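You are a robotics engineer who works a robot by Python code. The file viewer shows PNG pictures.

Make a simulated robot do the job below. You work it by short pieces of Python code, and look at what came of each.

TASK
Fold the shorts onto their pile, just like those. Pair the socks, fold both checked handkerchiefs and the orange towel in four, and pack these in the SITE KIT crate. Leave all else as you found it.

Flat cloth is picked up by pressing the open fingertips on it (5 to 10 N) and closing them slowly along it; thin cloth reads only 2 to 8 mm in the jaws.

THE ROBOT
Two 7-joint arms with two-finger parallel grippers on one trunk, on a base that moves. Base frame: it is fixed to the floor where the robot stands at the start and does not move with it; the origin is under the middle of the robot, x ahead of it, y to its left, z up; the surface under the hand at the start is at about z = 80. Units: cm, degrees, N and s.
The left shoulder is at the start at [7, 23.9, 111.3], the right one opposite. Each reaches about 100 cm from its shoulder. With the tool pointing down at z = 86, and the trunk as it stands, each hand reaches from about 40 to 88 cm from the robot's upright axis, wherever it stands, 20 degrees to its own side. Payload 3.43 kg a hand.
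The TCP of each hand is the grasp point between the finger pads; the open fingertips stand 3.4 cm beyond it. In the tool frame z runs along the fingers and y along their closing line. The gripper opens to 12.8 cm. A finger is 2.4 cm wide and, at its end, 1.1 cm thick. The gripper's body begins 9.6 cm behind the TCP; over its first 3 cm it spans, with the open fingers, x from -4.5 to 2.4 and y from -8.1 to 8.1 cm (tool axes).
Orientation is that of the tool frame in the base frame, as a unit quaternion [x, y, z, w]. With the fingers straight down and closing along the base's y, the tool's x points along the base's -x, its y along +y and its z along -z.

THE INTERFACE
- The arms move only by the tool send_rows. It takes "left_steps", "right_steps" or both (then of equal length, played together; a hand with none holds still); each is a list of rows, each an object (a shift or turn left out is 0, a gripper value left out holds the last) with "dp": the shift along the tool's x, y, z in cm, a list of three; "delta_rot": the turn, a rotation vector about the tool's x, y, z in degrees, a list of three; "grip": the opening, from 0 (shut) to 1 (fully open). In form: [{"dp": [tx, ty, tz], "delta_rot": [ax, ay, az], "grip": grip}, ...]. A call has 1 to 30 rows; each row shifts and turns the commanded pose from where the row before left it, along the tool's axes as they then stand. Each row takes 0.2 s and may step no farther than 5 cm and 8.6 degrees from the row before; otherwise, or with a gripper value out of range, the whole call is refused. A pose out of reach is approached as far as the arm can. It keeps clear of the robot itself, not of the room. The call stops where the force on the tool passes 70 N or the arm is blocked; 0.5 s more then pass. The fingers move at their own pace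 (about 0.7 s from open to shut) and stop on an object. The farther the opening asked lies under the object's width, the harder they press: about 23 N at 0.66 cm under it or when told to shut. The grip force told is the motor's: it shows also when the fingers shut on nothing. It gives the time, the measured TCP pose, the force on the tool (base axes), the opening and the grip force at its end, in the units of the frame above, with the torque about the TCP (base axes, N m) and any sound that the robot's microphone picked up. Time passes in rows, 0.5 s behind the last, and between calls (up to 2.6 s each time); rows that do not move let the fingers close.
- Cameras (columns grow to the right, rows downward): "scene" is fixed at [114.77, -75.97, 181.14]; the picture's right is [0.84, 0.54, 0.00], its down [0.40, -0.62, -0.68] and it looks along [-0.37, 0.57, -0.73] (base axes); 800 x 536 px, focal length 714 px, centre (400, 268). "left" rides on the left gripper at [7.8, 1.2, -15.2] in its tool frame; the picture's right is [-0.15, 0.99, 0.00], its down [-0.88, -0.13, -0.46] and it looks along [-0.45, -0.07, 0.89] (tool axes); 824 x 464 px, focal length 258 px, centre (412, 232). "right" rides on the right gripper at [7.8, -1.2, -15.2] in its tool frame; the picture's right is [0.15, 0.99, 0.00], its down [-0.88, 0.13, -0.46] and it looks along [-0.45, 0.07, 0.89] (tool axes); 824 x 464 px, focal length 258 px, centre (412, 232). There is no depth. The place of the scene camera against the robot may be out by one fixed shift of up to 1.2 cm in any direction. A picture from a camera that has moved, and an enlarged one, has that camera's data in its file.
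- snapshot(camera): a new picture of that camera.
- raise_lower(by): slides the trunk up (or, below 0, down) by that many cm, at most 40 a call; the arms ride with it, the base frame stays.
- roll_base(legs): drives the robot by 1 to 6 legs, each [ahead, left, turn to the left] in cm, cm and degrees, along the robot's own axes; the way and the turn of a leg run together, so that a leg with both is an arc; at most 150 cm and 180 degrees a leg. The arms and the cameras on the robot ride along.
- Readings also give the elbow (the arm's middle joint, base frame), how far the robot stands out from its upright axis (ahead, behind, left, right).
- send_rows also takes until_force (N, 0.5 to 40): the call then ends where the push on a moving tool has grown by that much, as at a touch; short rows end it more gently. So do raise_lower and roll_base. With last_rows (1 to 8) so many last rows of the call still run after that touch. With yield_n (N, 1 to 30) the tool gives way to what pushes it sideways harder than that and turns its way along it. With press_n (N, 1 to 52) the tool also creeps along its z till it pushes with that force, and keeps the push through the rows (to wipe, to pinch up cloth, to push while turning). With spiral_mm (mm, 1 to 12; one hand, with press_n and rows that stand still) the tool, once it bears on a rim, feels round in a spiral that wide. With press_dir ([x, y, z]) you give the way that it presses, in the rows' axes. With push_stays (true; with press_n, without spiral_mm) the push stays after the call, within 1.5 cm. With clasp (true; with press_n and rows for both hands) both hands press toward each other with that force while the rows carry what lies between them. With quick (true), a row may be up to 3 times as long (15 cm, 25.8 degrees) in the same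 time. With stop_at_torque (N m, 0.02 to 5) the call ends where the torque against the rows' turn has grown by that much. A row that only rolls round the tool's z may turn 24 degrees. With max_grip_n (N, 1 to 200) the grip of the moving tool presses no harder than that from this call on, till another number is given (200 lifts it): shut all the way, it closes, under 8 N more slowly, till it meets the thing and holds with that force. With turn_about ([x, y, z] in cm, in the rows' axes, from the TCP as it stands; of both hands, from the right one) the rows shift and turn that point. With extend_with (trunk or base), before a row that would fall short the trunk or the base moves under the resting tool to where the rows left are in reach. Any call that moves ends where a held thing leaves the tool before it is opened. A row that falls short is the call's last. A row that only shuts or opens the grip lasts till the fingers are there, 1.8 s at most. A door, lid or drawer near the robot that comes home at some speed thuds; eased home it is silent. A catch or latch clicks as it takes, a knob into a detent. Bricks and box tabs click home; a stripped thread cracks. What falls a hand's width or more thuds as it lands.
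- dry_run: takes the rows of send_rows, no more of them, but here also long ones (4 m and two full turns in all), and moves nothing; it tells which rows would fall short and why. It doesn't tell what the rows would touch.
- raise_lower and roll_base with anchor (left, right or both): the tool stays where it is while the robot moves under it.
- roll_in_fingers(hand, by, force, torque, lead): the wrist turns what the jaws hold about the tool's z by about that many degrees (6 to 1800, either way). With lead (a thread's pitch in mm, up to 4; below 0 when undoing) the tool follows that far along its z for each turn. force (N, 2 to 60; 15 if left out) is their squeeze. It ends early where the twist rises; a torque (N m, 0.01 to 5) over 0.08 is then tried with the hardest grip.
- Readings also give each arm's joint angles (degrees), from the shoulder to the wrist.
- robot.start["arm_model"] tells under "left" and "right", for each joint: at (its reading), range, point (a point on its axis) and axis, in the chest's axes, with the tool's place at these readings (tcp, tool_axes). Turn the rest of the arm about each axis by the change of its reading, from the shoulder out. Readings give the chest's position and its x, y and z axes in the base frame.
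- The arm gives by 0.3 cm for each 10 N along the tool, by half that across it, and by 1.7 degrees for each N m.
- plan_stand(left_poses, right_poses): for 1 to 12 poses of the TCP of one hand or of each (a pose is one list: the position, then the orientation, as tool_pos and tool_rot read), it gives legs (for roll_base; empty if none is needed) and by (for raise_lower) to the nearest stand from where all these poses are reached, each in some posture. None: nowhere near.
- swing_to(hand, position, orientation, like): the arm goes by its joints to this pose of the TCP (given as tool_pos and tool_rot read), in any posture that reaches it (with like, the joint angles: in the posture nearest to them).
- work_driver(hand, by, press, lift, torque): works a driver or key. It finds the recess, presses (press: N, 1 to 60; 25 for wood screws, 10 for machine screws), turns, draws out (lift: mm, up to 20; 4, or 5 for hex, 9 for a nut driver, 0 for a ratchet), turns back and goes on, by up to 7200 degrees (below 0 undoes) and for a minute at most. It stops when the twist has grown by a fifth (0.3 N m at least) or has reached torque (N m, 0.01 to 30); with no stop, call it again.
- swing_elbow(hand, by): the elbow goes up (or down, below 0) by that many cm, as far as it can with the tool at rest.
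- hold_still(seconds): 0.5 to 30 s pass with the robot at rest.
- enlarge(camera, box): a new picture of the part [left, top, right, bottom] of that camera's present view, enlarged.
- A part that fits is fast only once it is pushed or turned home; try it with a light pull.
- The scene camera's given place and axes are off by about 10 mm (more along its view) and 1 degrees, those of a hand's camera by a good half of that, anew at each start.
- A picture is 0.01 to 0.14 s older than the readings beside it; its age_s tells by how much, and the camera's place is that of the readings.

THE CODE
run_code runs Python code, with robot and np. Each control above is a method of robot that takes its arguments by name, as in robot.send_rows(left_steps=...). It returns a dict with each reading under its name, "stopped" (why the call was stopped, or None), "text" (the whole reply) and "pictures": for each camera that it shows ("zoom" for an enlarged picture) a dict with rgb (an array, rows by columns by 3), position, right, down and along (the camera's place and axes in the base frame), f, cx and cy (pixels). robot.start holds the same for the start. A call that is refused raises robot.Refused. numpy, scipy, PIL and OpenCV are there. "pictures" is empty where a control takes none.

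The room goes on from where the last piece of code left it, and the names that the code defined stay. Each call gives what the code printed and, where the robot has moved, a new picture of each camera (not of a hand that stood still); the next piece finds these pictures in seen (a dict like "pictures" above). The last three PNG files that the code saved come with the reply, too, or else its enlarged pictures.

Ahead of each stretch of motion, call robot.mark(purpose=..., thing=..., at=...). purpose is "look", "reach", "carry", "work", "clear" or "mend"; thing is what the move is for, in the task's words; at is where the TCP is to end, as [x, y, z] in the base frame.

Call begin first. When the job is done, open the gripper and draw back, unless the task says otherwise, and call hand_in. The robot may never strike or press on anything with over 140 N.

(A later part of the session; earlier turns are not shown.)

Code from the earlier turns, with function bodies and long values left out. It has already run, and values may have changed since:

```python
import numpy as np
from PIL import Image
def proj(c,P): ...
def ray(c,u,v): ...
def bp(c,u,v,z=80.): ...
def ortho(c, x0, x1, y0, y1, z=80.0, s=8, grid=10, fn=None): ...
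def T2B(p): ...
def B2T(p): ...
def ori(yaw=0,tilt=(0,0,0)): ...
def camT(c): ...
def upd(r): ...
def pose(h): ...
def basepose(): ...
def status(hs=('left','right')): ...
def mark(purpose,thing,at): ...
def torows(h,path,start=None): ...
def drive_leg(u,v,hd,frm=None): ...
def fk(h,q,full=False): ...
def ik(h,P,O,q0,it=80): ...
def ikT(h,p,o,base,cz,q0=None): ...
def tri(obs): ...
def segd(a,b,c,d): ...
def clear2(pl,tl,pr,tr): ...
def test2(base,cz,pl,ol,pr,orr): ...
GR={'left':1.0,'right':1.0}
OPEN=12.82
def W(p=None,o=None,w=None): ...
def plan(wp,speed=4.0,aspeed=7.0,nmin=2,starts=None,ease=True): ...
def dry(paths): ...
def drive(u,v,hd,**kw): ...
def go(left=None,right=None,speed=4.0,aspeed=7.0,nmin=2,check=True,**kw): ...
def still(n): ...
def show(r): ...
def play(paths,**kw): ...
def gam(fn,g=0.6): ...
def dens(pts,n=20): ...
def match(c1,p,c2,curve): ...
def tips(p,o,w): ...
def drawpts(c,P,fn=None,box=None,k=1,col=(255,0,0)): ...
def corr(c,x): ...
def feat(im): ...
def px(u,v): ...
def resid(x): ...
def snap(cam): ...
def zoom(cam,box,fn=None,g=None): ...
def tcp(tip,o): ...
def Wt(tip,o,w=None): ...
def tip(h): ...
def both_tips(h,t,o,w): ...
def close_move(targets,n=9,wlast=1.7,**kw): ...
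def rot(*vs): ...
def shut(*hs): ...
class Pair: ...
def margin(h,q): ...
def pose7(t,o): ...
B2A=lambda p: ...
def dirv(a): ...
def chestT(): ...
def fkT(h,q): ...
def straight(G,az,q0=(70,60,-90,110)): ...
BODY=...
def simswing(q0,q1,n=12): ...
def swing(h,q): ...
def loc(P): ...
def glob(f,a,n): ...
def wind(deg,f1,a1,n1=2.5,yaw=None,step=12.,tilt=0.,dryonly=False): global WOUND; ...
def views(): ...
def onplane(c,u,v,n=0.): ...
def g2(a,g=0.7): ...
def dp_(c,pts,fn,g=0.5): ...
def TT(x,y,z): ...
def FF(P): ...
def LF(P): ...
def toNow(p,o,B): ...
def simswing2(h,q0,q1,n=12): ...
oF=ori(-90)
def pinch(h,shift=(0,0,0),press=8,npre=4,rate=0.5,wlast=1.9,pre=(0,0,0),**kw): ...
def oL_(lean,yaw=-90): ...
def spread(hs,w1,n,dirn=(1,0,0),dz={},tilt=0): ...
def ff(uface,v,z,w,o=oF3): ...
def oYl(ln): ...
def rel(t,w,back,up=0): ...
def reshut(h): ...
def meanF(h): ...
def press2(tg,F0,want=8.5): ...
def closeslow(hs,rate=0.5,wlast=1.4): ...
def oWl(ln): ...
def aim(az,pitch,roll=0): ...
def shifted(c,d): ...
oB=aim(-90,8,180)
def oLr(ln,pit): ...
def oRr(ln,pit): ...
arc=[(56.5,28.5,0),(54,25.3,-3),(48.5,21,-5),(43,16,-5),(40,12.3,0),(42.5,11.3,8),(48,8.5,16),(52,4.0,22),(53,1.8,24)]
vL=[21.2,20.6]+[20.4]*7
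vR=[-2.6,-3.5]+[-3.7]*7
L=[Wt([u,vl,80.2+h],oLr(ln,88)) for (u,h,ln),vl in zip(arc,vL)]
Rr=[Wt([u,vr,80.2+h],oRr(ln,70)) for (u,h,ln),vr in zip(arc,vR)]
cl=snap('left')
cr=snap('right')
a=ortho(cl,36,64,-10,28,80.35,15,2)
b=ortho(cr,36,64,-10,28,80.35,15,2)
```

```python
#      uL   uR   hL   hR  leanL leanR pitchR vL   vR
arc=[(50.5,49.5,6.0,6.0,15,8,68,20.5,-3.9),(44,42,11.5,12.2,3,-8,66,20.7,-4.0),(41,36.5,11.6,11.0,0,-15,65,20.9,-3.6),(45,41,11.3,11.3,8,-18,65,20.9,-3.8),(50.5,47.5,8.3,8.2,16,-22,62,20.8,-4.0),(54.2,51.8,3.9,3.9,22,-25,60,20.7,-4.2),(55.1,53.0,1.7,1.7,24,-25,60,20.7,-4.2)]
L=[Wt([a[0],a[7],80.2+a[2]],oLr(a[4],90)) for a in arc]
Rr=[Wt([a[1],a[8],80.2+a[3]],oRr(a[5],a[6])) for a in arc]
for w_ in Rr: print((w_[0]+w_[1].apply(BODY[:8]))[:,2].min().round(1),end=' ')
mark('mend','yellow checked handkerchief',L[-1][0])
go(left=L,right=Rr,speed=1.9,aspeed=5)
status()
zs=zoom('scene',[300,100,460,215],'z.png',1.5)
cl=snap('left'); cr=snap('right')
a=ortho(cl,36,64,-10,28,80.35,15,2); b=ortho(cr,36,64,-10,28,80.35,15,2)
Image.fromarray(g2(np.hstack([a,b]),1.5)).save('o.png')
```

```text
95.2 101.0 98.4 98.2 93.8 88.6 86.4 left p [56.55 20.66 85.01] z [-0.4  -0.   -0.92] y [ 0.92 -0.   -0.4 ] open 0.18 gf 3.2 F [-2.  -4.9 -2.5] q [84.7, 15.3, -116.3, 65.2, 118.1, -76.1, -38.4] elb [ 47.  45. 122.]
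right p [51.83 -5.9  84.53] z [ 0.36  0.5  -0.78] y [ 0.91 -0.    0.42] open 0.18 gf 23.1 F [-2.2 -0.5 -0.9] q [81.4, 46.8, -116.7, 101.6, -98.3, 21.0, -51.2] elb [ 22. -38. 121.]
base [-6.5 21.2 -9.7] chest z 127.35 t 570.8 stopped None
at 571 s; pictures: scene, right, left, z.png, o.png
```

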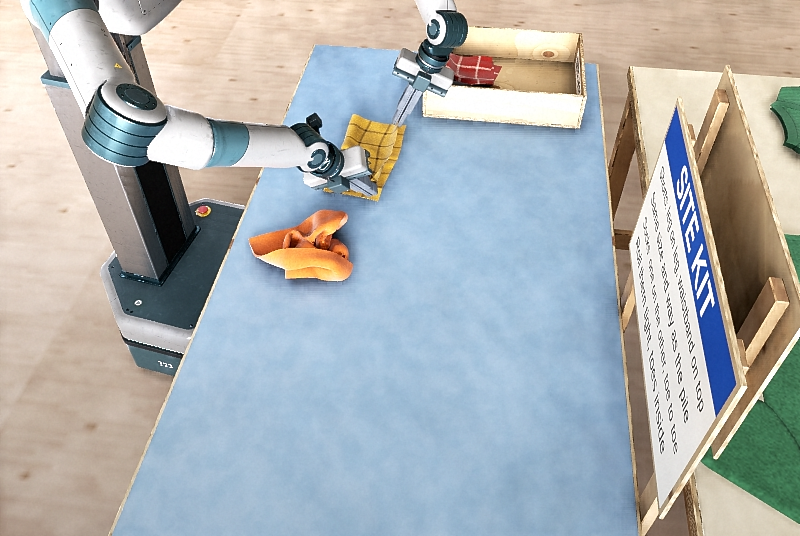

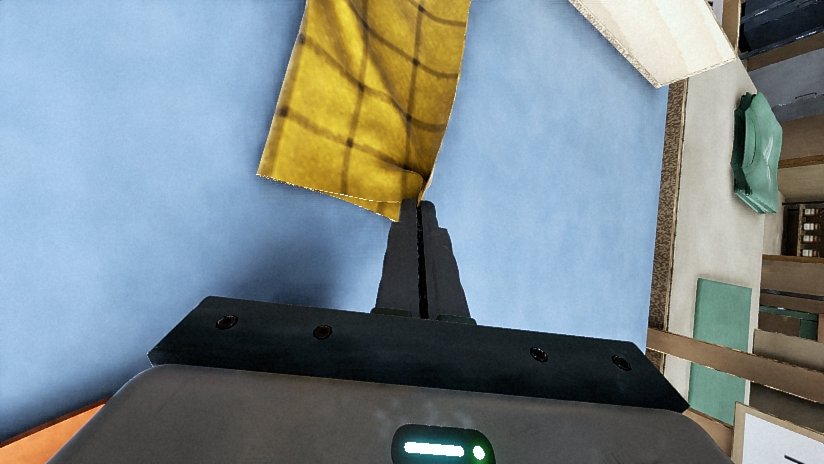

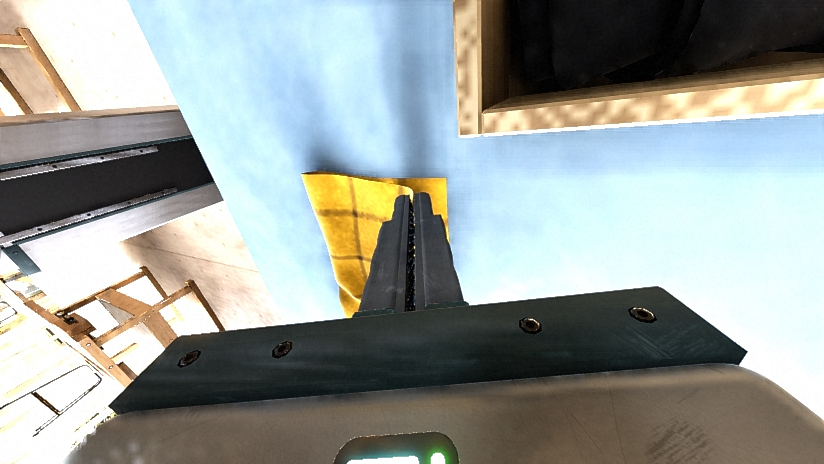

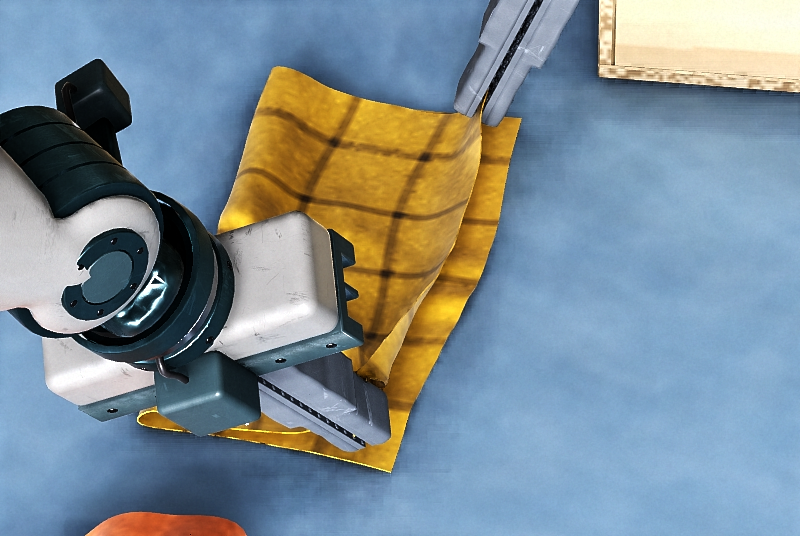

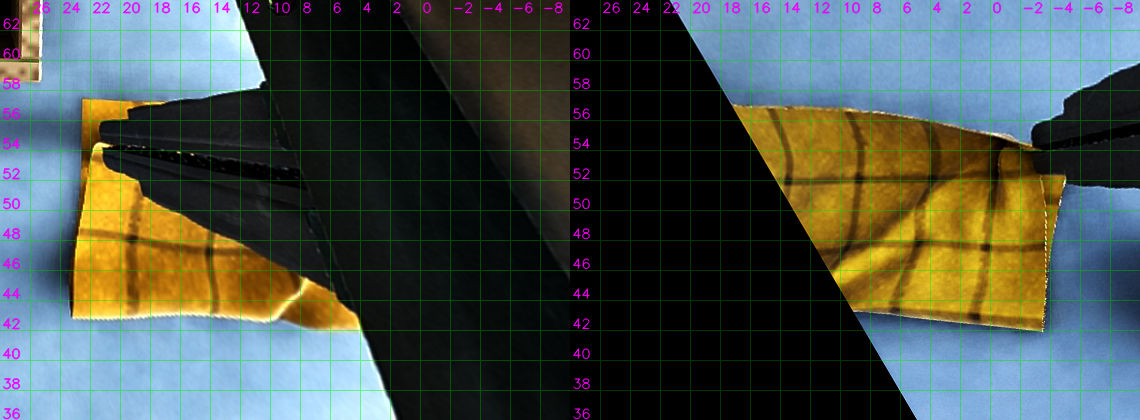

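```python
tl,tr=tip('left'),tip('right'); ol=pose('left')[1]; orr=pose('right')[1]; zl_=ol.apply([0,0,1]); zr_=orr.apply([0,0,1])
mark('clear','yellow checked handkerchief',tcp(tl-zl_*8,ol))
go(left=[Wt(tl+[0,0,0.1],ol,2),Wt(tl-zl_*3+[0.8,0,0],ol,3),Wt(tl-zl_*8,ol,5),Wt([52,14,90],ori(-150),7)],
   right=[Wt(tr+[0.3,-0.2,0.1],orr,2),Wt(tr+[0.8,-3,1.5],orr,3),Wt(tr+[-1,-5,7],orr,5),W([40,-14,98],oF,7)],speed=2.0)
status()
zs=zoom('scene',[300,100,460,215],'z.png',1.5)
cl=snap('left')
a=ortho(cl,36,64,-10,28,80.35,18,2)
Image.fromarray(g2(a,1.5)).save('o.png')
```

```text
left p [52.06 13.98 93.35] z [-0. -0. -1.] y [ 0.5  -0.86 -0.  ] open 6.91 gf 0.0 F [-0.1 -0.2 -1.1] q [96.6, 15.3, -115.4, 96.4, 94.0, -65.8, -61.2] elb [ 48.  45. 131.]
right p [ 39.96 -14.01  97.98] z [ 0.  0. -1.] y [1. 0. 0.] open 6.98 gf 0.1 F [-0.4  0.2  0. ] q [109.1, 48.4, -125.1, 120.5, -89.5, 66.0, -31.7] elb [ 21. -38. 136.]
base [-6.5 21.2 -9.7] chest z 127.26 t 574.5 stopped None
at 575 s; pictures: scene, right, left, z.png, o.png
```

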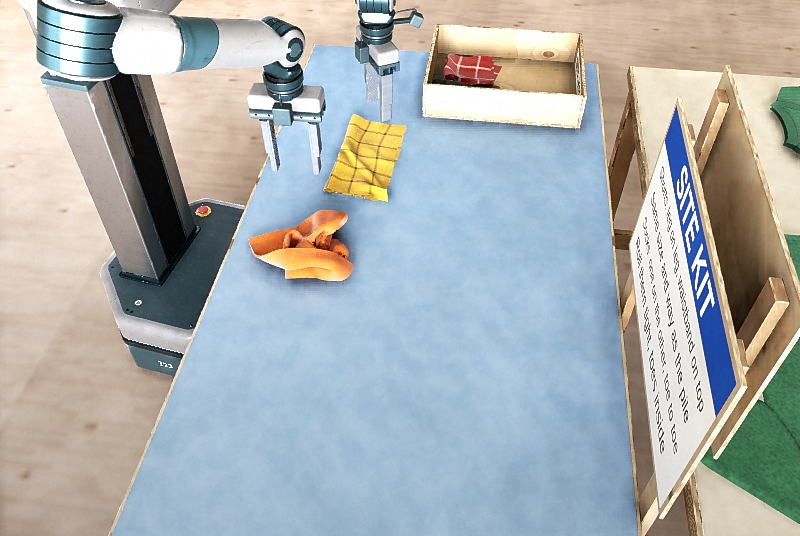

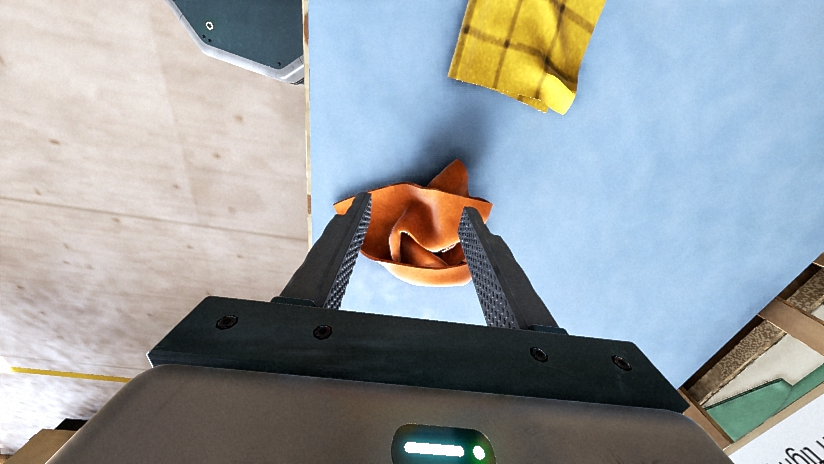

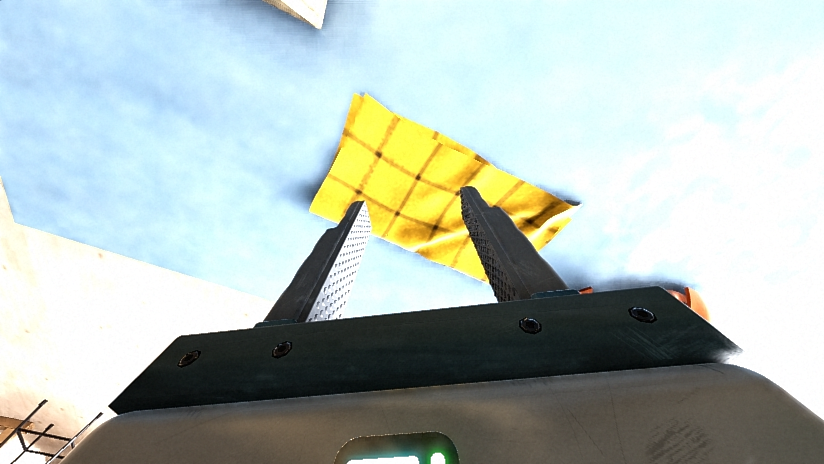

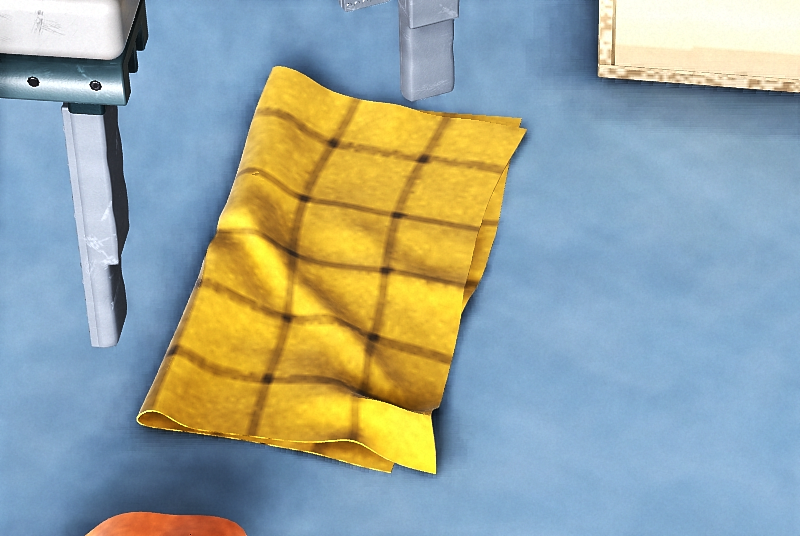

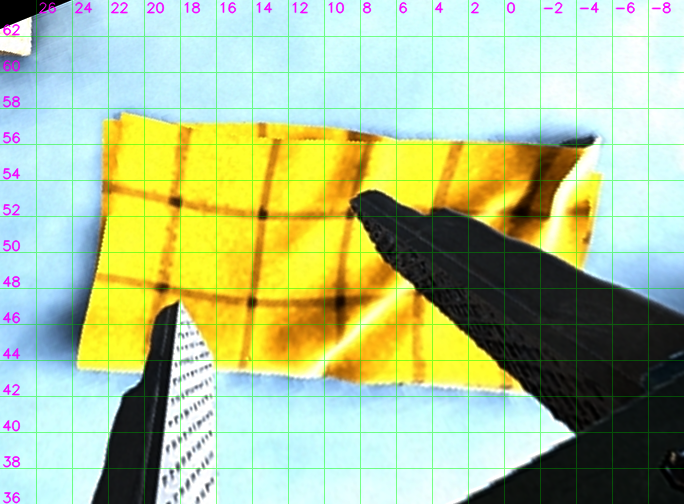

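```python
oM=ori(-184)
mark('reach','yellow checked handkerchief',[49.8,9.3,83.6])
go(left=[Wt([50.2,10,85.5],oM,7.6),Wt([49.8,9.3,81.6],oM,7.6)],speed=2.0)
pinch('left',pre=(0,0,-0.6),press=10,rate=0.45,npre=5,wlast=1.4)
status(['left'])
cl=snap('left')
a=ortho(cl,38,62,-6,26,80.35,22,2)
Image.fromarray(g2(a,1.6)).save('o.png')
zs=zoom('scene',[310,110,430,205],'z.png',1.5)
zl=zoom('left',[330,90,500,260],'zl.png',1.8)
```

```text
left p [49.85  9.28 83.56] z [ 0. -0. -1.] y [-0.07 -1.    0.  ] open 0.9 gf 23.3 F [ 0.7  0.2 10. ] q [86.2, 7.9, -116.8, 88.4, 86.2, -62.4, -92.1] elb [ 47.  39. 123.]
base [-6.5 21.2 -9.7] chest z 127.33 t 584.2 stopped None
at 584 s; pictures: scene, left, o.png, z.png, zl.png
```

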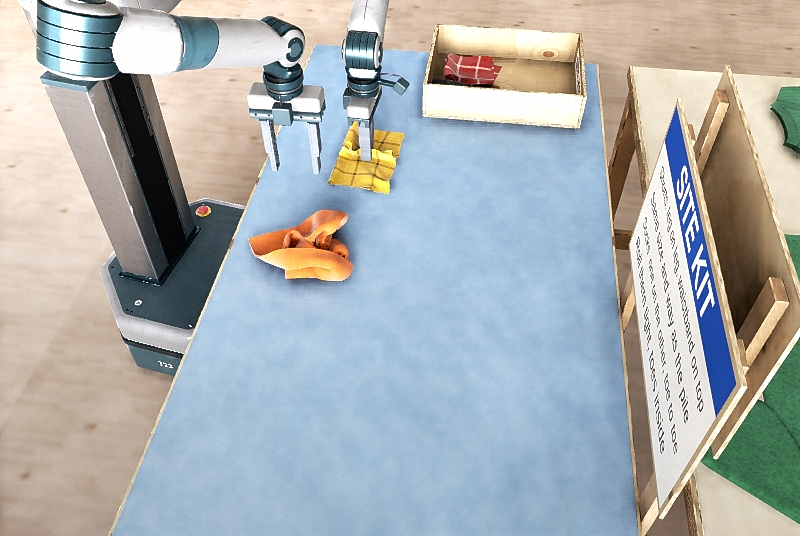

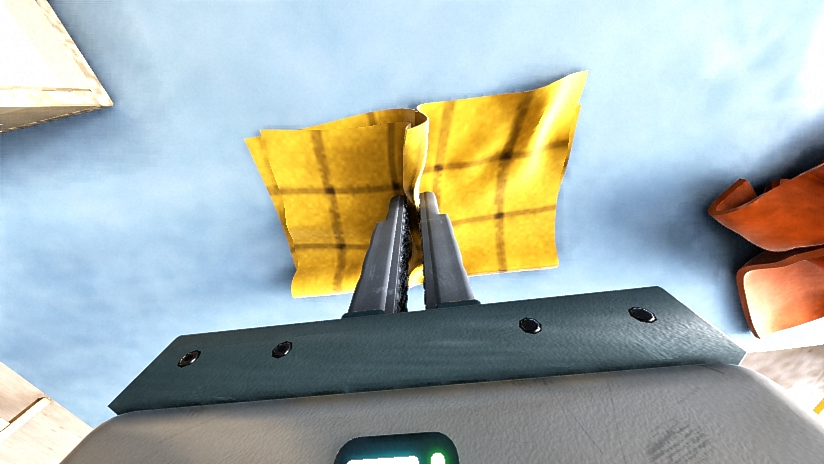

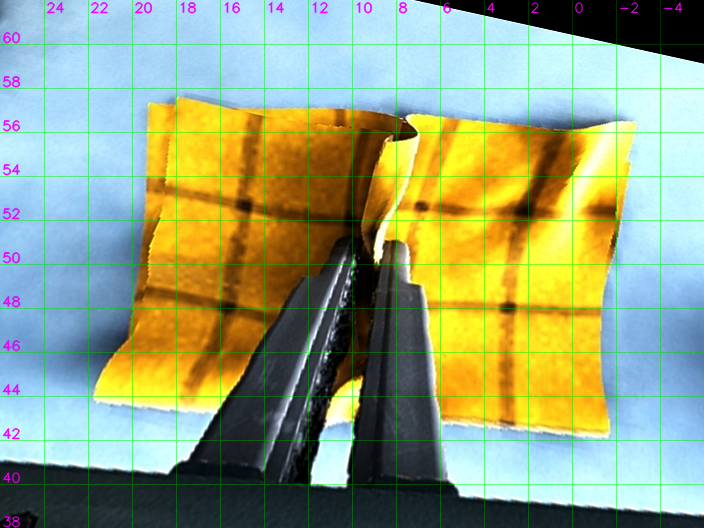

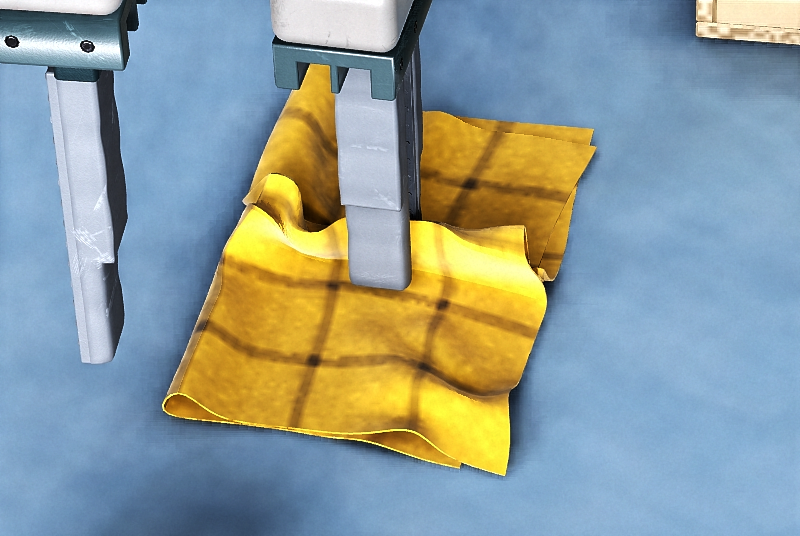

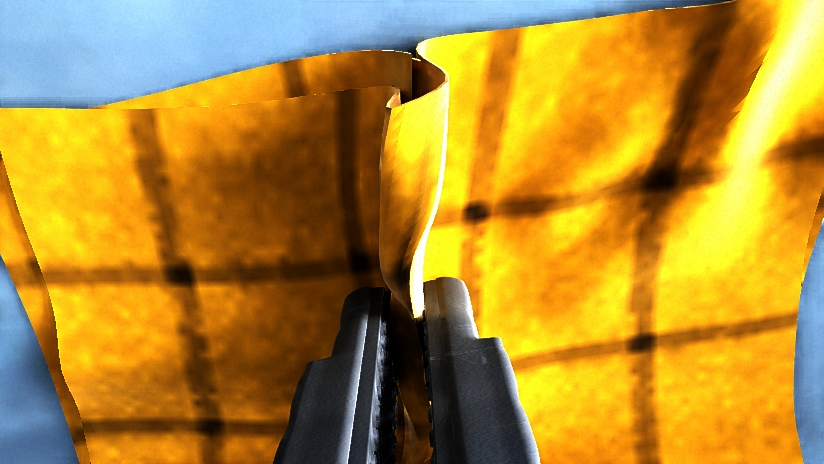

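```python
reshut('left'); status(['left'])
zl=zoom('left',[330,90,500,260],'zl.png',1.3)
zs=zoom('scene',[310,110,430,205],'z.png',1.5)
```

```text
left p [49.89  9.26 83.62] z [-0.  0. -1.] y [-0.07 -1.   -0.  ] open 0.86 gf 20.4 F [ 0.1 -0.7  1. ] q [86.2, 7.9, -116.6, 88.4, 86.5, -62.7, -92.3] elb [ 47.  39. 123.]
base [-6.5 21.2 -9.7] chest z 127.33 t 586.7 stopped None
at 587 s; pictures: scene, zl.png, z.png
```

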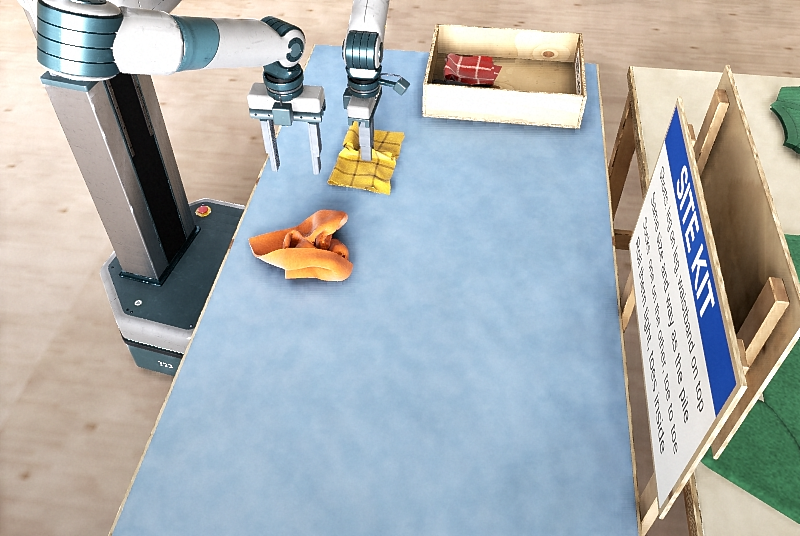

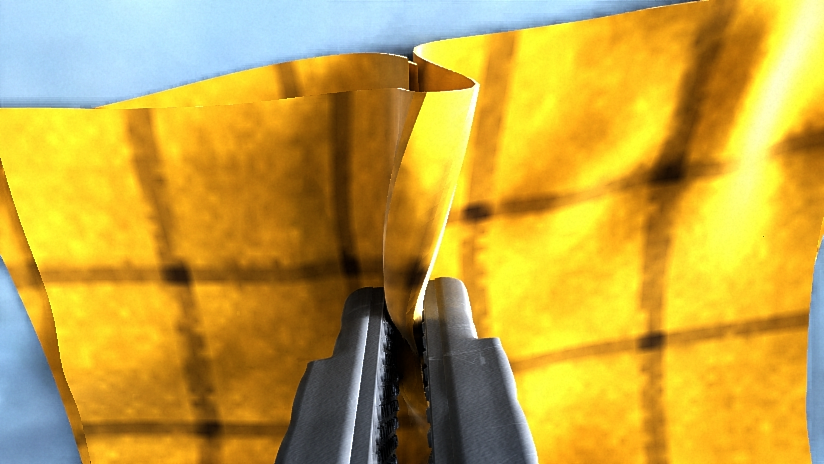

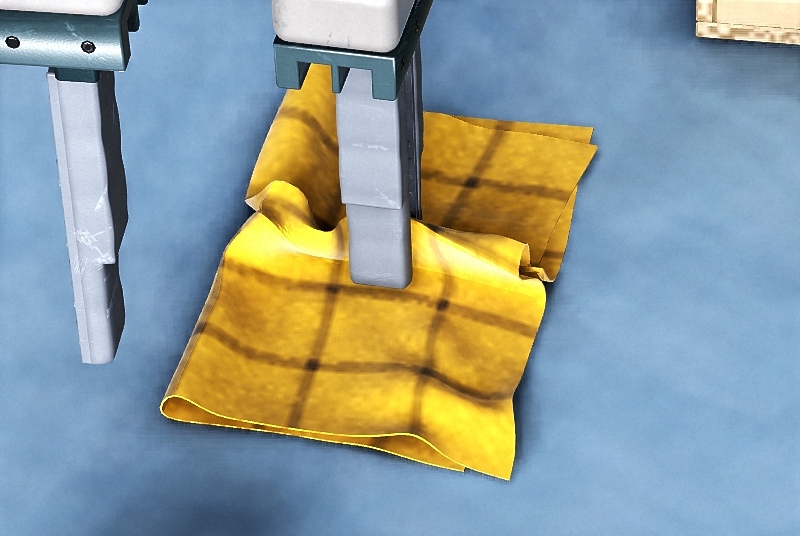

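```python
mark('mend','yellow checked handkerchief',[51.9,9,83.7])
GR['left']=0.86/OPEN
go(left=[Wt([49.9,9.25,80.4],oM,2.3),Wt([50.0,9.2,80.5],oM,2.3),Wt([51.9,8.9,80.45],oM,2.3),Wt([51.9,8.9,80.25],oM,2.3)],speed=0.5)
zl0=zoom('left',[330,110,500,280],'zl0.png',1.3)
shut('left'); status(['left'])
zl=zoom('left',[330,110,500,280],'zl.png',1.3)
zs=zoom('scene',[310,110,430,205],'z.png',1.5)
```

```text
left p [51.75  8.96 83.56] z [ 0. -0. -1.] y [-0.07 -1.    0.  ] open 0.47 gf 5.1 F [ 0.  -0.4 10. ] q [85.5, 7.5, -115.7, 84.3, 87.6, -63.3, -95.6] elb [ 47.  39. 123.]
base [-6.5 21.2 -9.7] chest z 127.33 t 593.7 stopped None
at 594 s; pictures: scene, left, zl0.png, zl.png, z.png
```

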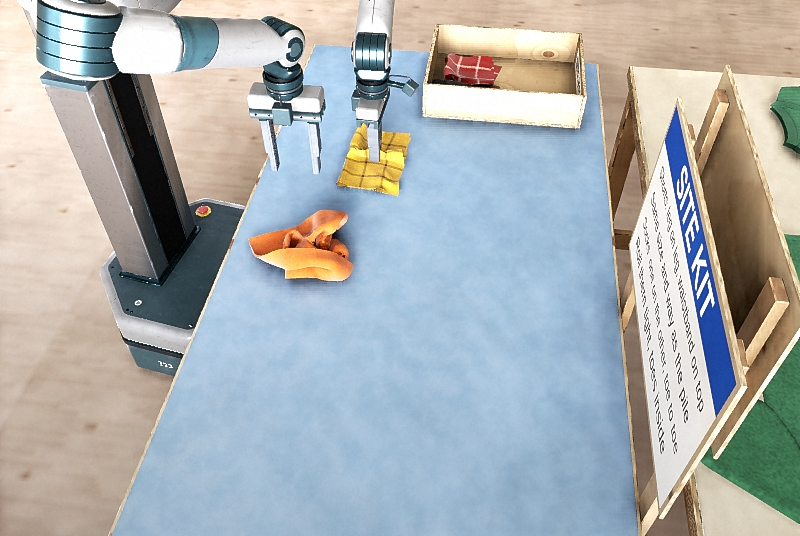

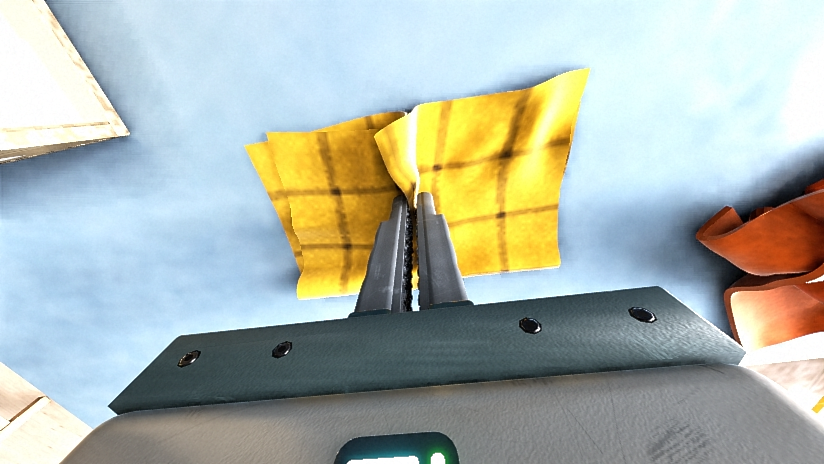

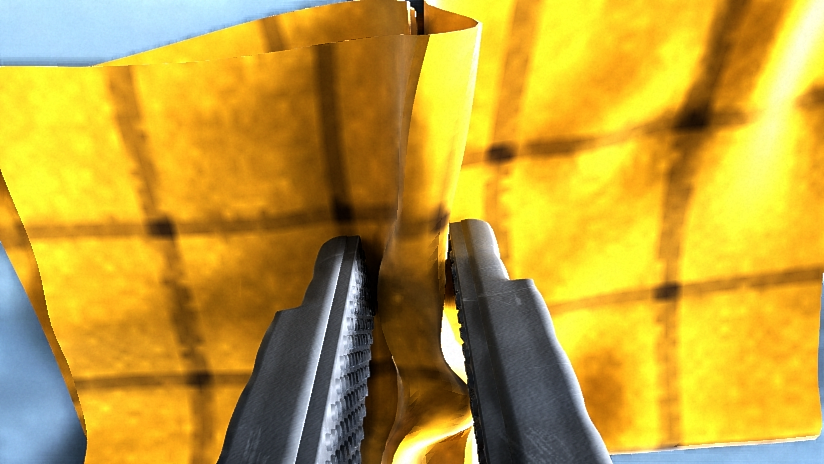

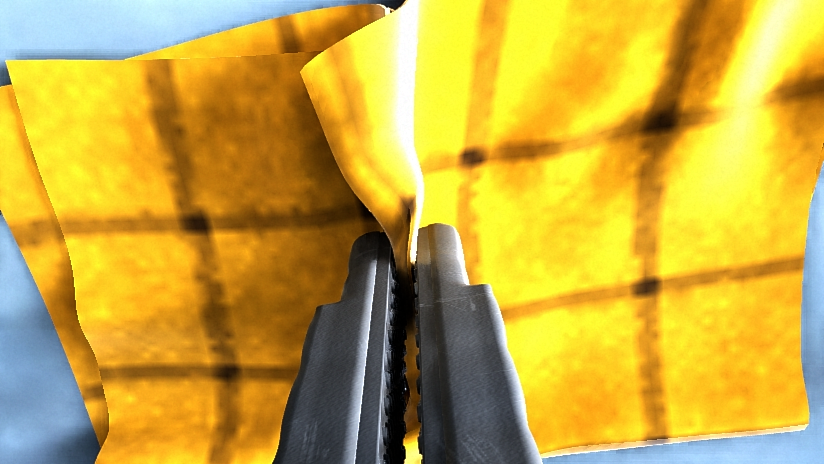

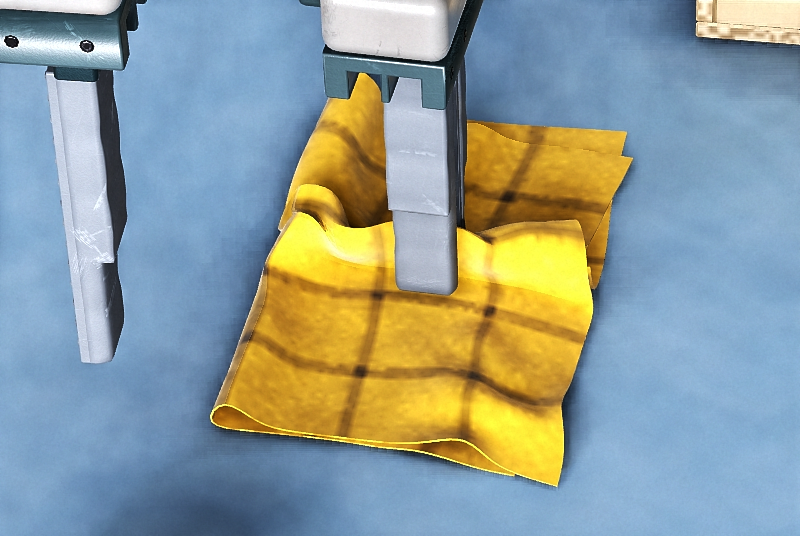

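```python
import inspect
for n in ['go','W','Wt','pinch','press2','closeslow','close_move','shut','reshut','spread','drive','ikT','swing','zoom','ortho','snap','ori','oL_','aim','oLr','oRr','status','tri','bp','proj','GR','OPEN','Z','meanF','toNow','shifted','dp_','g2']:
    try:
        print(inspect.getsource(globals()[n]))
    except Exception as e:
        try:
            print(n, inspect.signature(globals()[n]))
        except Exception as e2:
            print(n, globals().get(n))
status()
```

```text
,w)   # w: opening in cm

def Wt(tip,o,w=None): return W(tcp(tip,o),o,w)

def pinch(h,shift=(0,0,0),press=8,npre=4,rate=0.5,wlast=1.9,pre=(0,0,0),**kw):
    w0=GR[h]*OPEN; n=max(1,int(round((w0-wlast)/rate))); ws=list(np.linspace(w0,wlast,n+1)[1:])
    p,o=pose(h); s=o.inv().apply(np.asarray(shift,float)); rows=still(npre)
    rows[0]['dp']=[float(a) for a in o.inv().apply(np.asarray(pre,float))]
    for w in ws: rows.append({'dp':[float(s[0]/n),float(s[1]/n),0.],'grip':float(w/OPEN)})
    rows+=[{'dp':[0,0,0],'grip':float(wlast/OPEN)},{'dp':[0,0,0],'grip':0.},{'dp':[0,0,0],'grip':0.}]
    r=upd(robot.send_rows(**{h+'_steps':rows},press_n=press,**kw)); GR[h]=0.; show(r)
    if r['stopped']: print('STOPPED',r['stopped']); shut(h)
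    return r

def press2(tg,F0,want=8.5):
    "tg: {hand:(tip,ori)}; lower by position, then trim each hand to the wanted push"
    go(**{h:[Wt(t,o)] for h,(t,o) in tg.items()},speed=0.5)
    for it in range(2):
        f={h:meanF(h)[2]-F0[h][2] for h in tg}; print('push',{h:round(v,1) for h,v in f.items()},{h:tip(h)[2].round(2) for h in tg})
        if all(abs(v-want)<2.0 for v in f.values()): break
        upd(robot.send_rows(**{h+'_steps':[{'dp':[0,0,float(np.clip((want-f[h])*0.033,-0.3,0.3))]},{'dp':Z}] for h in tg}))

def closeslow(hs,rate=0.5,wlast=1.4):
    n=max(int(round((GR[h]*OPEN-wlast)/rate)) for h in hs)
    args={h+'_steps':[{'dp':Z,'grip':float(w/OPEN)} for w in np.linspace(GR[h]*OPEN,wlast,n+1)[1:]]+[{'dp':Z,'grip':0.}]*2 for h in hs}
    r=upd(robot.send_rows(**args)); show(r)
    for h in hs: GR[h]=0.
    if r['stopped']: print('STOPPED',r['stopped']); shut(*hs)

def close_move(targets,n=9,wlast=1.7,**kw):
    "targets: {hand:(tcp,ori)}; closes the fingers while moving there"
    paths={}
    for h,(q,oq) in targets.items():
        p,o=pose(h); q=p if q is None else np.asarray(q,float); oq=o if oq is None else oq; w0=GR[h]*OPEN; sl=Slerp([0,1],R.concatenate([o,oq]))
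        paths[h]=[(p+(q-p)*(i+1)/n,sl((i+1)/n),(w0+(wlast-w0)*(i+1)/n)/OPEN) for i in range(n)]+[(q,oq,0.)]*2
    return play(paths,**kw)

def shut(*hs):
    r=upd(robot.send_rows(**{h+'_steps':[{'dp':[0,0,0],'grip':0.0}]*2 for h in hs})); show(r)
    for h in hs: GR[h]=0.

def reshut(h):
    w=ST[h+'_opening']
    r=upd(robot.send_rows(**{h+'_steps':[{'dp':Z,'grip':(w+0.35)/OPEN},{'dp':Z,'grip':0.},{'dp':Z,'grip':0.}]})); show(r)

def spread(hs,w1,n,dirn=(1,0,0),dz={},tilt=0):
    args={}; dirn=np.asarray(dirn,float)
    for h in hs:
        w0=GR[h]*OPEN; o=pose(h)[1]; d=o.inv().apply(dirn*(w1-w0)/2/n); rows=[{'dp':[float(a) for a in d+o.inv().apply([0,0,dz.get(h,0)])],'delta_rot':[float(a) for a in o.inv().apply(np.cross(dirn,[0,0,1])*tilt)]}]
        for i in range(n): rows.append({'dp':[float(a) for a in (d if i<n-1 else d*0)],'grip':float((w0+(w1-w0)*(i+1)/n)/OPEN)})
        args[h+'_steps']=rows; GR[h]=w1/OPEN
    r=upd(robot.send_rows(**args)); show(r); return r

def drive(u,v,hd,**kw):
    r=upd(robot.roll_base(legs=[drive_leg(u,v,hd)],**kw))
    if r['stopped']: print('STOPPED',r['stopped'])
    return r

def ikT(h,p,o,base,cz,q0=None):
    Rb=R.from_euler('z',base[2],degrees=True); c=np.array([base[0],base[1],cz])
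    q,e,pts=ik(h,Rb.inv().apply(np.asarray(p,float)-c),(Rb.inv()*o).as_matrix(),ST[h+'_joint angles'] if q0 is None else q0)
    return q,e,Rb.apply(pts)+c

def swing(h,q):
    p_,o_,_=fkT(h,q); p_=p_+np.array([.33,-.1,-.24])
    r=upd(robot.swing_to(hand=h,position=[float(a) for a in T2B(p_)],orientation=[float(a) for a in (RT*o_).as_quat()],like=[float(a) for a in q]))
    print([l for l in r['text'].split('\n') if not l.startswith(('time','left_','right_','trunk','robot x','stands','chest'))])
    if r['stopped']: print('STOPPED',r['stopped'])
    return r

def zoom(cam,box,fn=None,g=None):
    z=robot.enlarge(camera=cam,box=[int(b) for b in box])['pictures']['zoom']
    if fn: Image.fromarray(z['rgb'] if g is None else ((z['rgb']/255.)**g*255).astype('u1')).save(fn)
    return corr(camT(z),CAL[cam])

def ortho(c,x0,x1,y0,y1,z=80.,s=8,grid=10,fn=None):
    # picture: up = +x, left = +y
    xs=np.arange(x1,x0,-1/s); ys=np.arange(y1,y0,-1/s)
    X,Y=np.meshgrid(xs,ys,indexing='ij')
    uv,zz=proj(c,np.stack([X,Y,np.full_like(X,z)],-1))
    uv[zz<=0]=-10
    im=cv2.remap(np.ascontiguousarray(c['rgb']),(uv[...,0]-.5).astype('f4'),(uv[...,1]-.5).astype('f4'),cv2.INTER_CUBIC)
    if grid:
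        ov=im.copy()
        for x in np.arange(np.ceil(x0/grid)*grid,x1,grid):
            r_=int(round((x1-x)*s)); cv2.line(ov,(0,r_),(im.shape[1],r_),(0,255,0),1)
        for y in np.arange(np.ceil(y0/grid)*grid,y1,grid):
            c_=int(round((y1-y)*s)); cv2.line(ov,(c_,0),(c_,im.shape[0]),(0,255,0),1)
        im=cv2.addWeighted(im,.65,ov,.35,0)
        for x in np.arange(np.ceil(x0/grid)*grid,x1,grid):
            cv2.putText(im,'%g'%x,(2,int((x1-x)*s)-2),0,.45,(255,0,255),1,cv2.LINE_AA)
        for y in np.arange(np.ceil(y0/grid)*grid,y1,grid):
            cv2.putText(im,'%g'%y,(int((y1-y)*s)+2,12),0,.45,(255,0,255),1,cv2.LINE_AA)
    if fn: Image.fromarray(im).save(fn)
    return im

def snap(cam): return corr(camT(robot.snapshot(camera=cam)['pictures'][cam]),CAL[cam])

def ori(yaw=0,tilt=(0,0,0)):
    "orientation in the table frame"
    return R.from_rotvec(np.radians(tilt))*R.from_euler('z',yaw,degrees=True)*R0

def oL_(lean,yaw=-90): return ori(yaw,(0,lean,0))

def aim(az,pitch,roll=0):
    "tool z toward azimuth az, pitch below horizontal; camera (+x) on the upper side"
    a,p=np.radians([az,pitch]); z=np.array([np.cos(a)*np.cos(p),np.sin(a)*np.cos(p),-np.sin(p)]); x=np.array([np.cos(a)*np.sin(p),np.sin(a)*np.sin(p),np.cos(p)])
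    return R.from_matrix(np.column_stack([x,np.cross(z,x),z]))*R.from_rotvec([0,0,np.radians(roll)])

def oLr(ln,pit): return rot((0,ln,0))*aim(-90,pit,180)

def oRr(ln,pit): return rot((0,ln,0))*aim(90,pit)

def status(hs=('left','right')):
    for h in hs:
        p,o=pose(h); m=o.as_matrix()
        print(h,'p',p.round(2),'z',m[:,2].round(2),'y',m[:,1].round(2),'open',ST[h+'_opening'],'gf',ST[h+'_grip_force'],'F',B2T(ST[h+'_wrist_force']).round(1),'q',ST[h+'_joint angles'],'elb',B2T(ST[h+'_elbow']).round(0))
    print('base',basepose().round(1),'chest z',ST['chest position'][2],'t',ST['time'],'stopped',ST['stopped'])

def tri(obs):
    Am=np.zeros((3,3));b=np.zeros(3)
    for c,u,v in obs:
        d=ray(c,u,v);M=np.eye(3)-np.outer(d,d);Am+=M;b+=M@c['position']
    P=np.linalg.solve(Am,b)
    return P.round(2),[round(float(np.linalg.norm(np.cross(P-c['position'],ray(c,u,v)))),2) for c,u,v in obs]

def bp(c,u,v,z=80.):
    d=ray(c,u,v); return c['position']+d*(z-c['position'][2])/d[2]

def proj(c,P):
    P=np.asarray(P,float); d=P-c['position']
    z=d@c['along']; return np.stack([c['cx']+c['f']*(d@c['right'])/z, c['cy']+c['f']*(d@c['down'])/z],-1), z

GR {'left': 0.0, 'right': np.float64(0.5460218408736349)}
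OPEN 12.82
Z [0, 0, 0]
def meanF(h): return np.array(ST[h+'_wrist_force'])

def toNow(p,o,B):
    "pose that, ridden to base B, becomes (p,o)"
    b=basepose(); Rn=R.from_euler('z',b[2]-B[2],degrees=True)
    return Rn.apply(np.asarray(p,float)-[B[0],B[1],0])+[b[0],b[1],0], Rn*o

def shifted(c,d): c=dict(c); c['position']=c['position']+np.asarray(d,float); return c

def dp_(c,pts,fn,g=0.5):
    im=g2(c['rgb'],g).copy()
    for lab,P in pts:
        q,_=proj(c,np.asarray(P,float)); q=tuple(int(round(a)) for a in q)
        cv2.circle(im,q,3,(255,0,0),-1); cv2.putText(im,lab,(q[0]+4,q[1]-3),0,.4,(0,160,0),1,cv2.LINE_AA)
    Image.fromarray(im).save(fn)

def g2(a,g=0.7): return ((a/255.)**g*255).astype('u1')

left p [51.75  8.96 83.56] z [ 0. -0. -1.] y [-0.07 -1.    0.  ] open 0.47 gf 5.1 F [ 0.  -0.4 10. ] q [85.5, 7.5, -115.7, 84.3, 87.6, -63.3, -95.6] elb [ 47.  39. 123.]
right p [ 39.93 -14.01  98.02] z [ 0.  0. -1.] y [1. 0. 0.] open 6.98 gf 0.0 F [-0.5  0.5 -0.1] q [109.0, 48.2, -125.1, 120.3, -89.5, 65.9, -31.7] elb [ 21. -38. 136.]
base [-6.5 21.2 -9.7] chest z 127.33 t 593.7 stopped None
at 594 s; pictures: none, as the robot has not moved
```

```python
cs=snap('scene'); Image.fromarray(cs['rgb']).save('a.png')
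cl=snap('left'); Image.fromarray(g2(cl['rgb'])).save('b.png')
q,_=proj(cs,np.array([51.75,9,82.])); print(q)
zoom('scene',[q[0]-70,q[1]-47,q[0]+70,q[1]+47],'c.png')
```

```text
[375.89801298 152.94263525]
at 594 s; pictures: a.png, b.png, c.png
```

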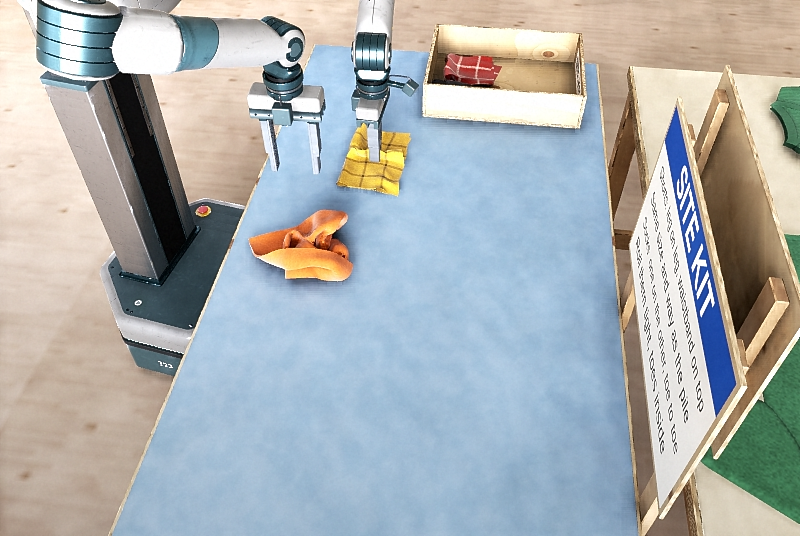

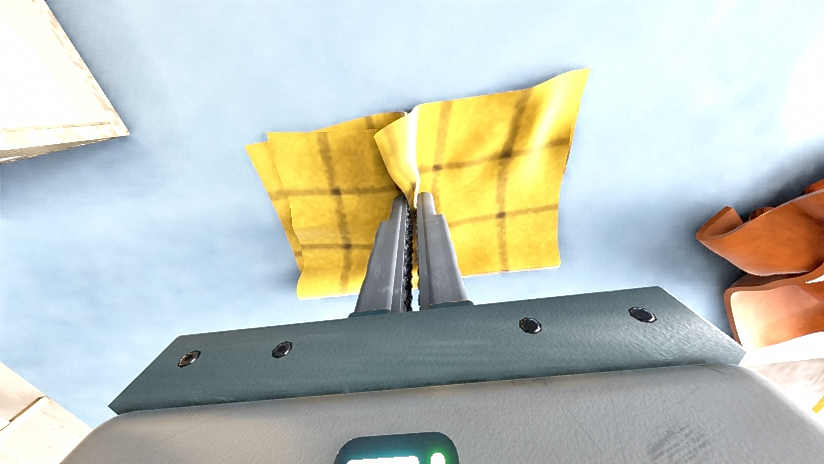

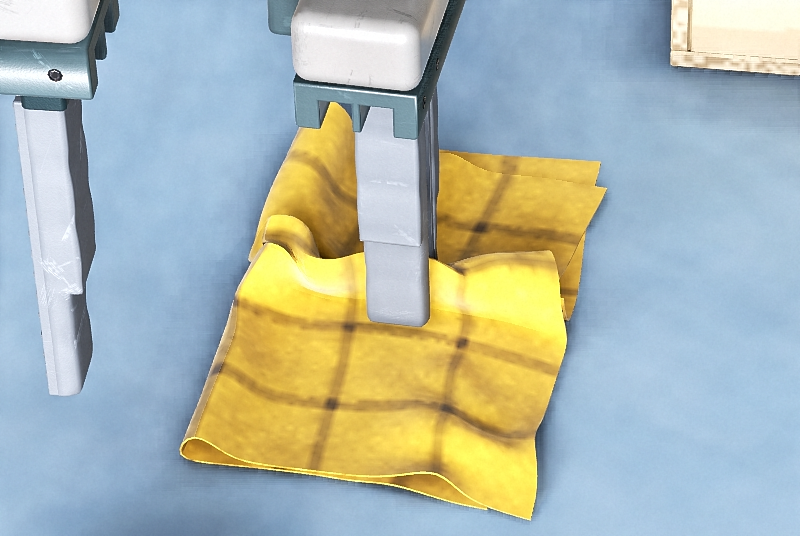

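```python
mark('work','yellow checked handkerchief',(51.75,9,89))
go(left=[Wt((51.75,9.0,85.5),oM)],speed=1.2)
status(['left'])
cs=snap('scene'); q,_=proj(cs,np.array([51.75,9,83.]))
zoom('scene',[q[0]-70,q[1]-47,q[0]+70,q[1]+47],'c.png')
cl=snap('left'); zoom('left',[240,60,600,320],'b.png')
```

```text
left p [51.71  9.07 88.41] z [-0.  0. -1.] y [-0.07 -1.   -0.  ] open 0.36 gf 2.5 F [ 0.3 -0.5 -0.8] q [89.4, 8.7, -113.9, 87.9, 90.1, -66.0, -94.7] elb [ 48.  40. 126.]
base [-6.5 21.2 -9.7] chest z 127.72 t 595.6 stopped None
at 596 s; pictures: scene, left, c.png, b.png
```

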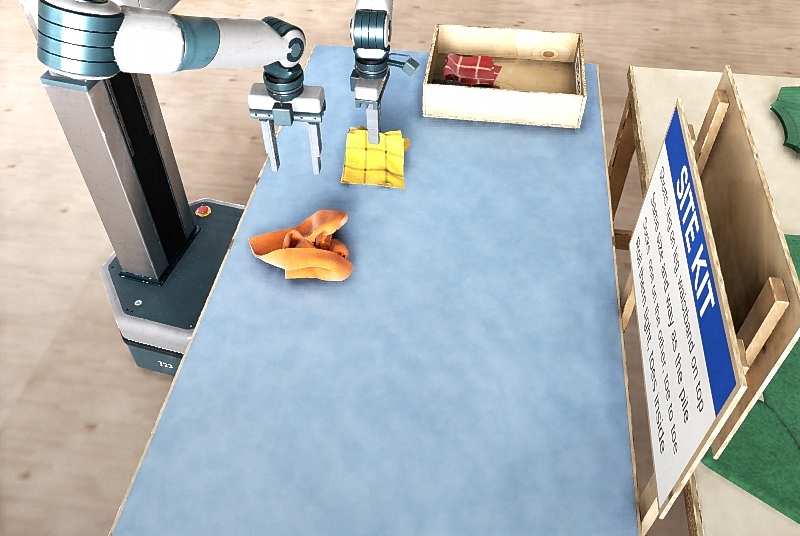

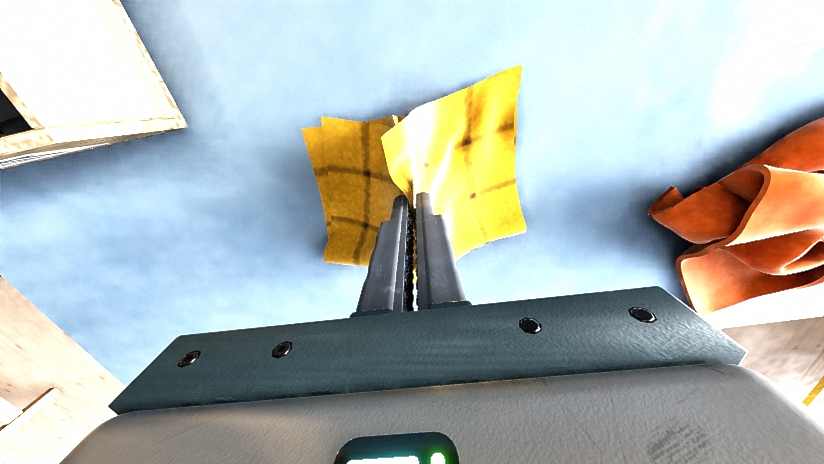

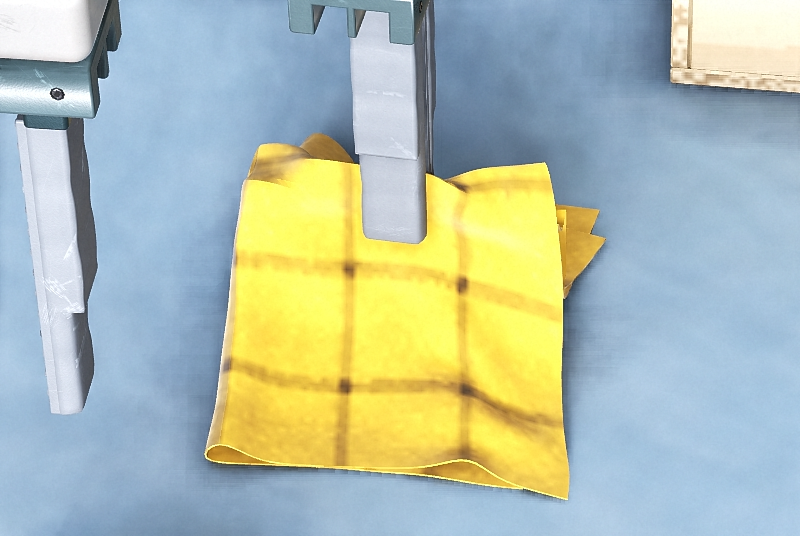

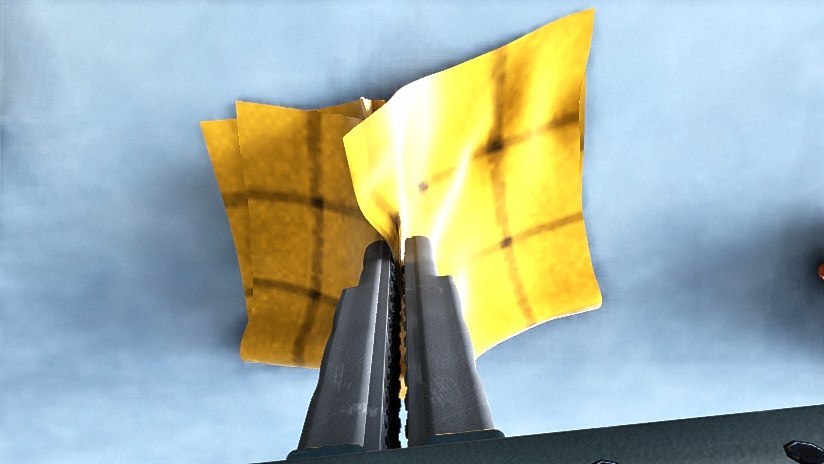

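```python
q,_=proj(cs,np.array([57,10,83.]))
zs=zoom('scene',[q[0]-36,q[1]-24,q[0]+36,q[1]+24],'c.png')
zl=zoom('left',[340,85,460,165],'b.png')
cr=snap('right'); Image.fromarray(g2(cr['rgb'])).save('a.png')
```

```text
at 596 s; pictures: c.png, b.png, a.png
```

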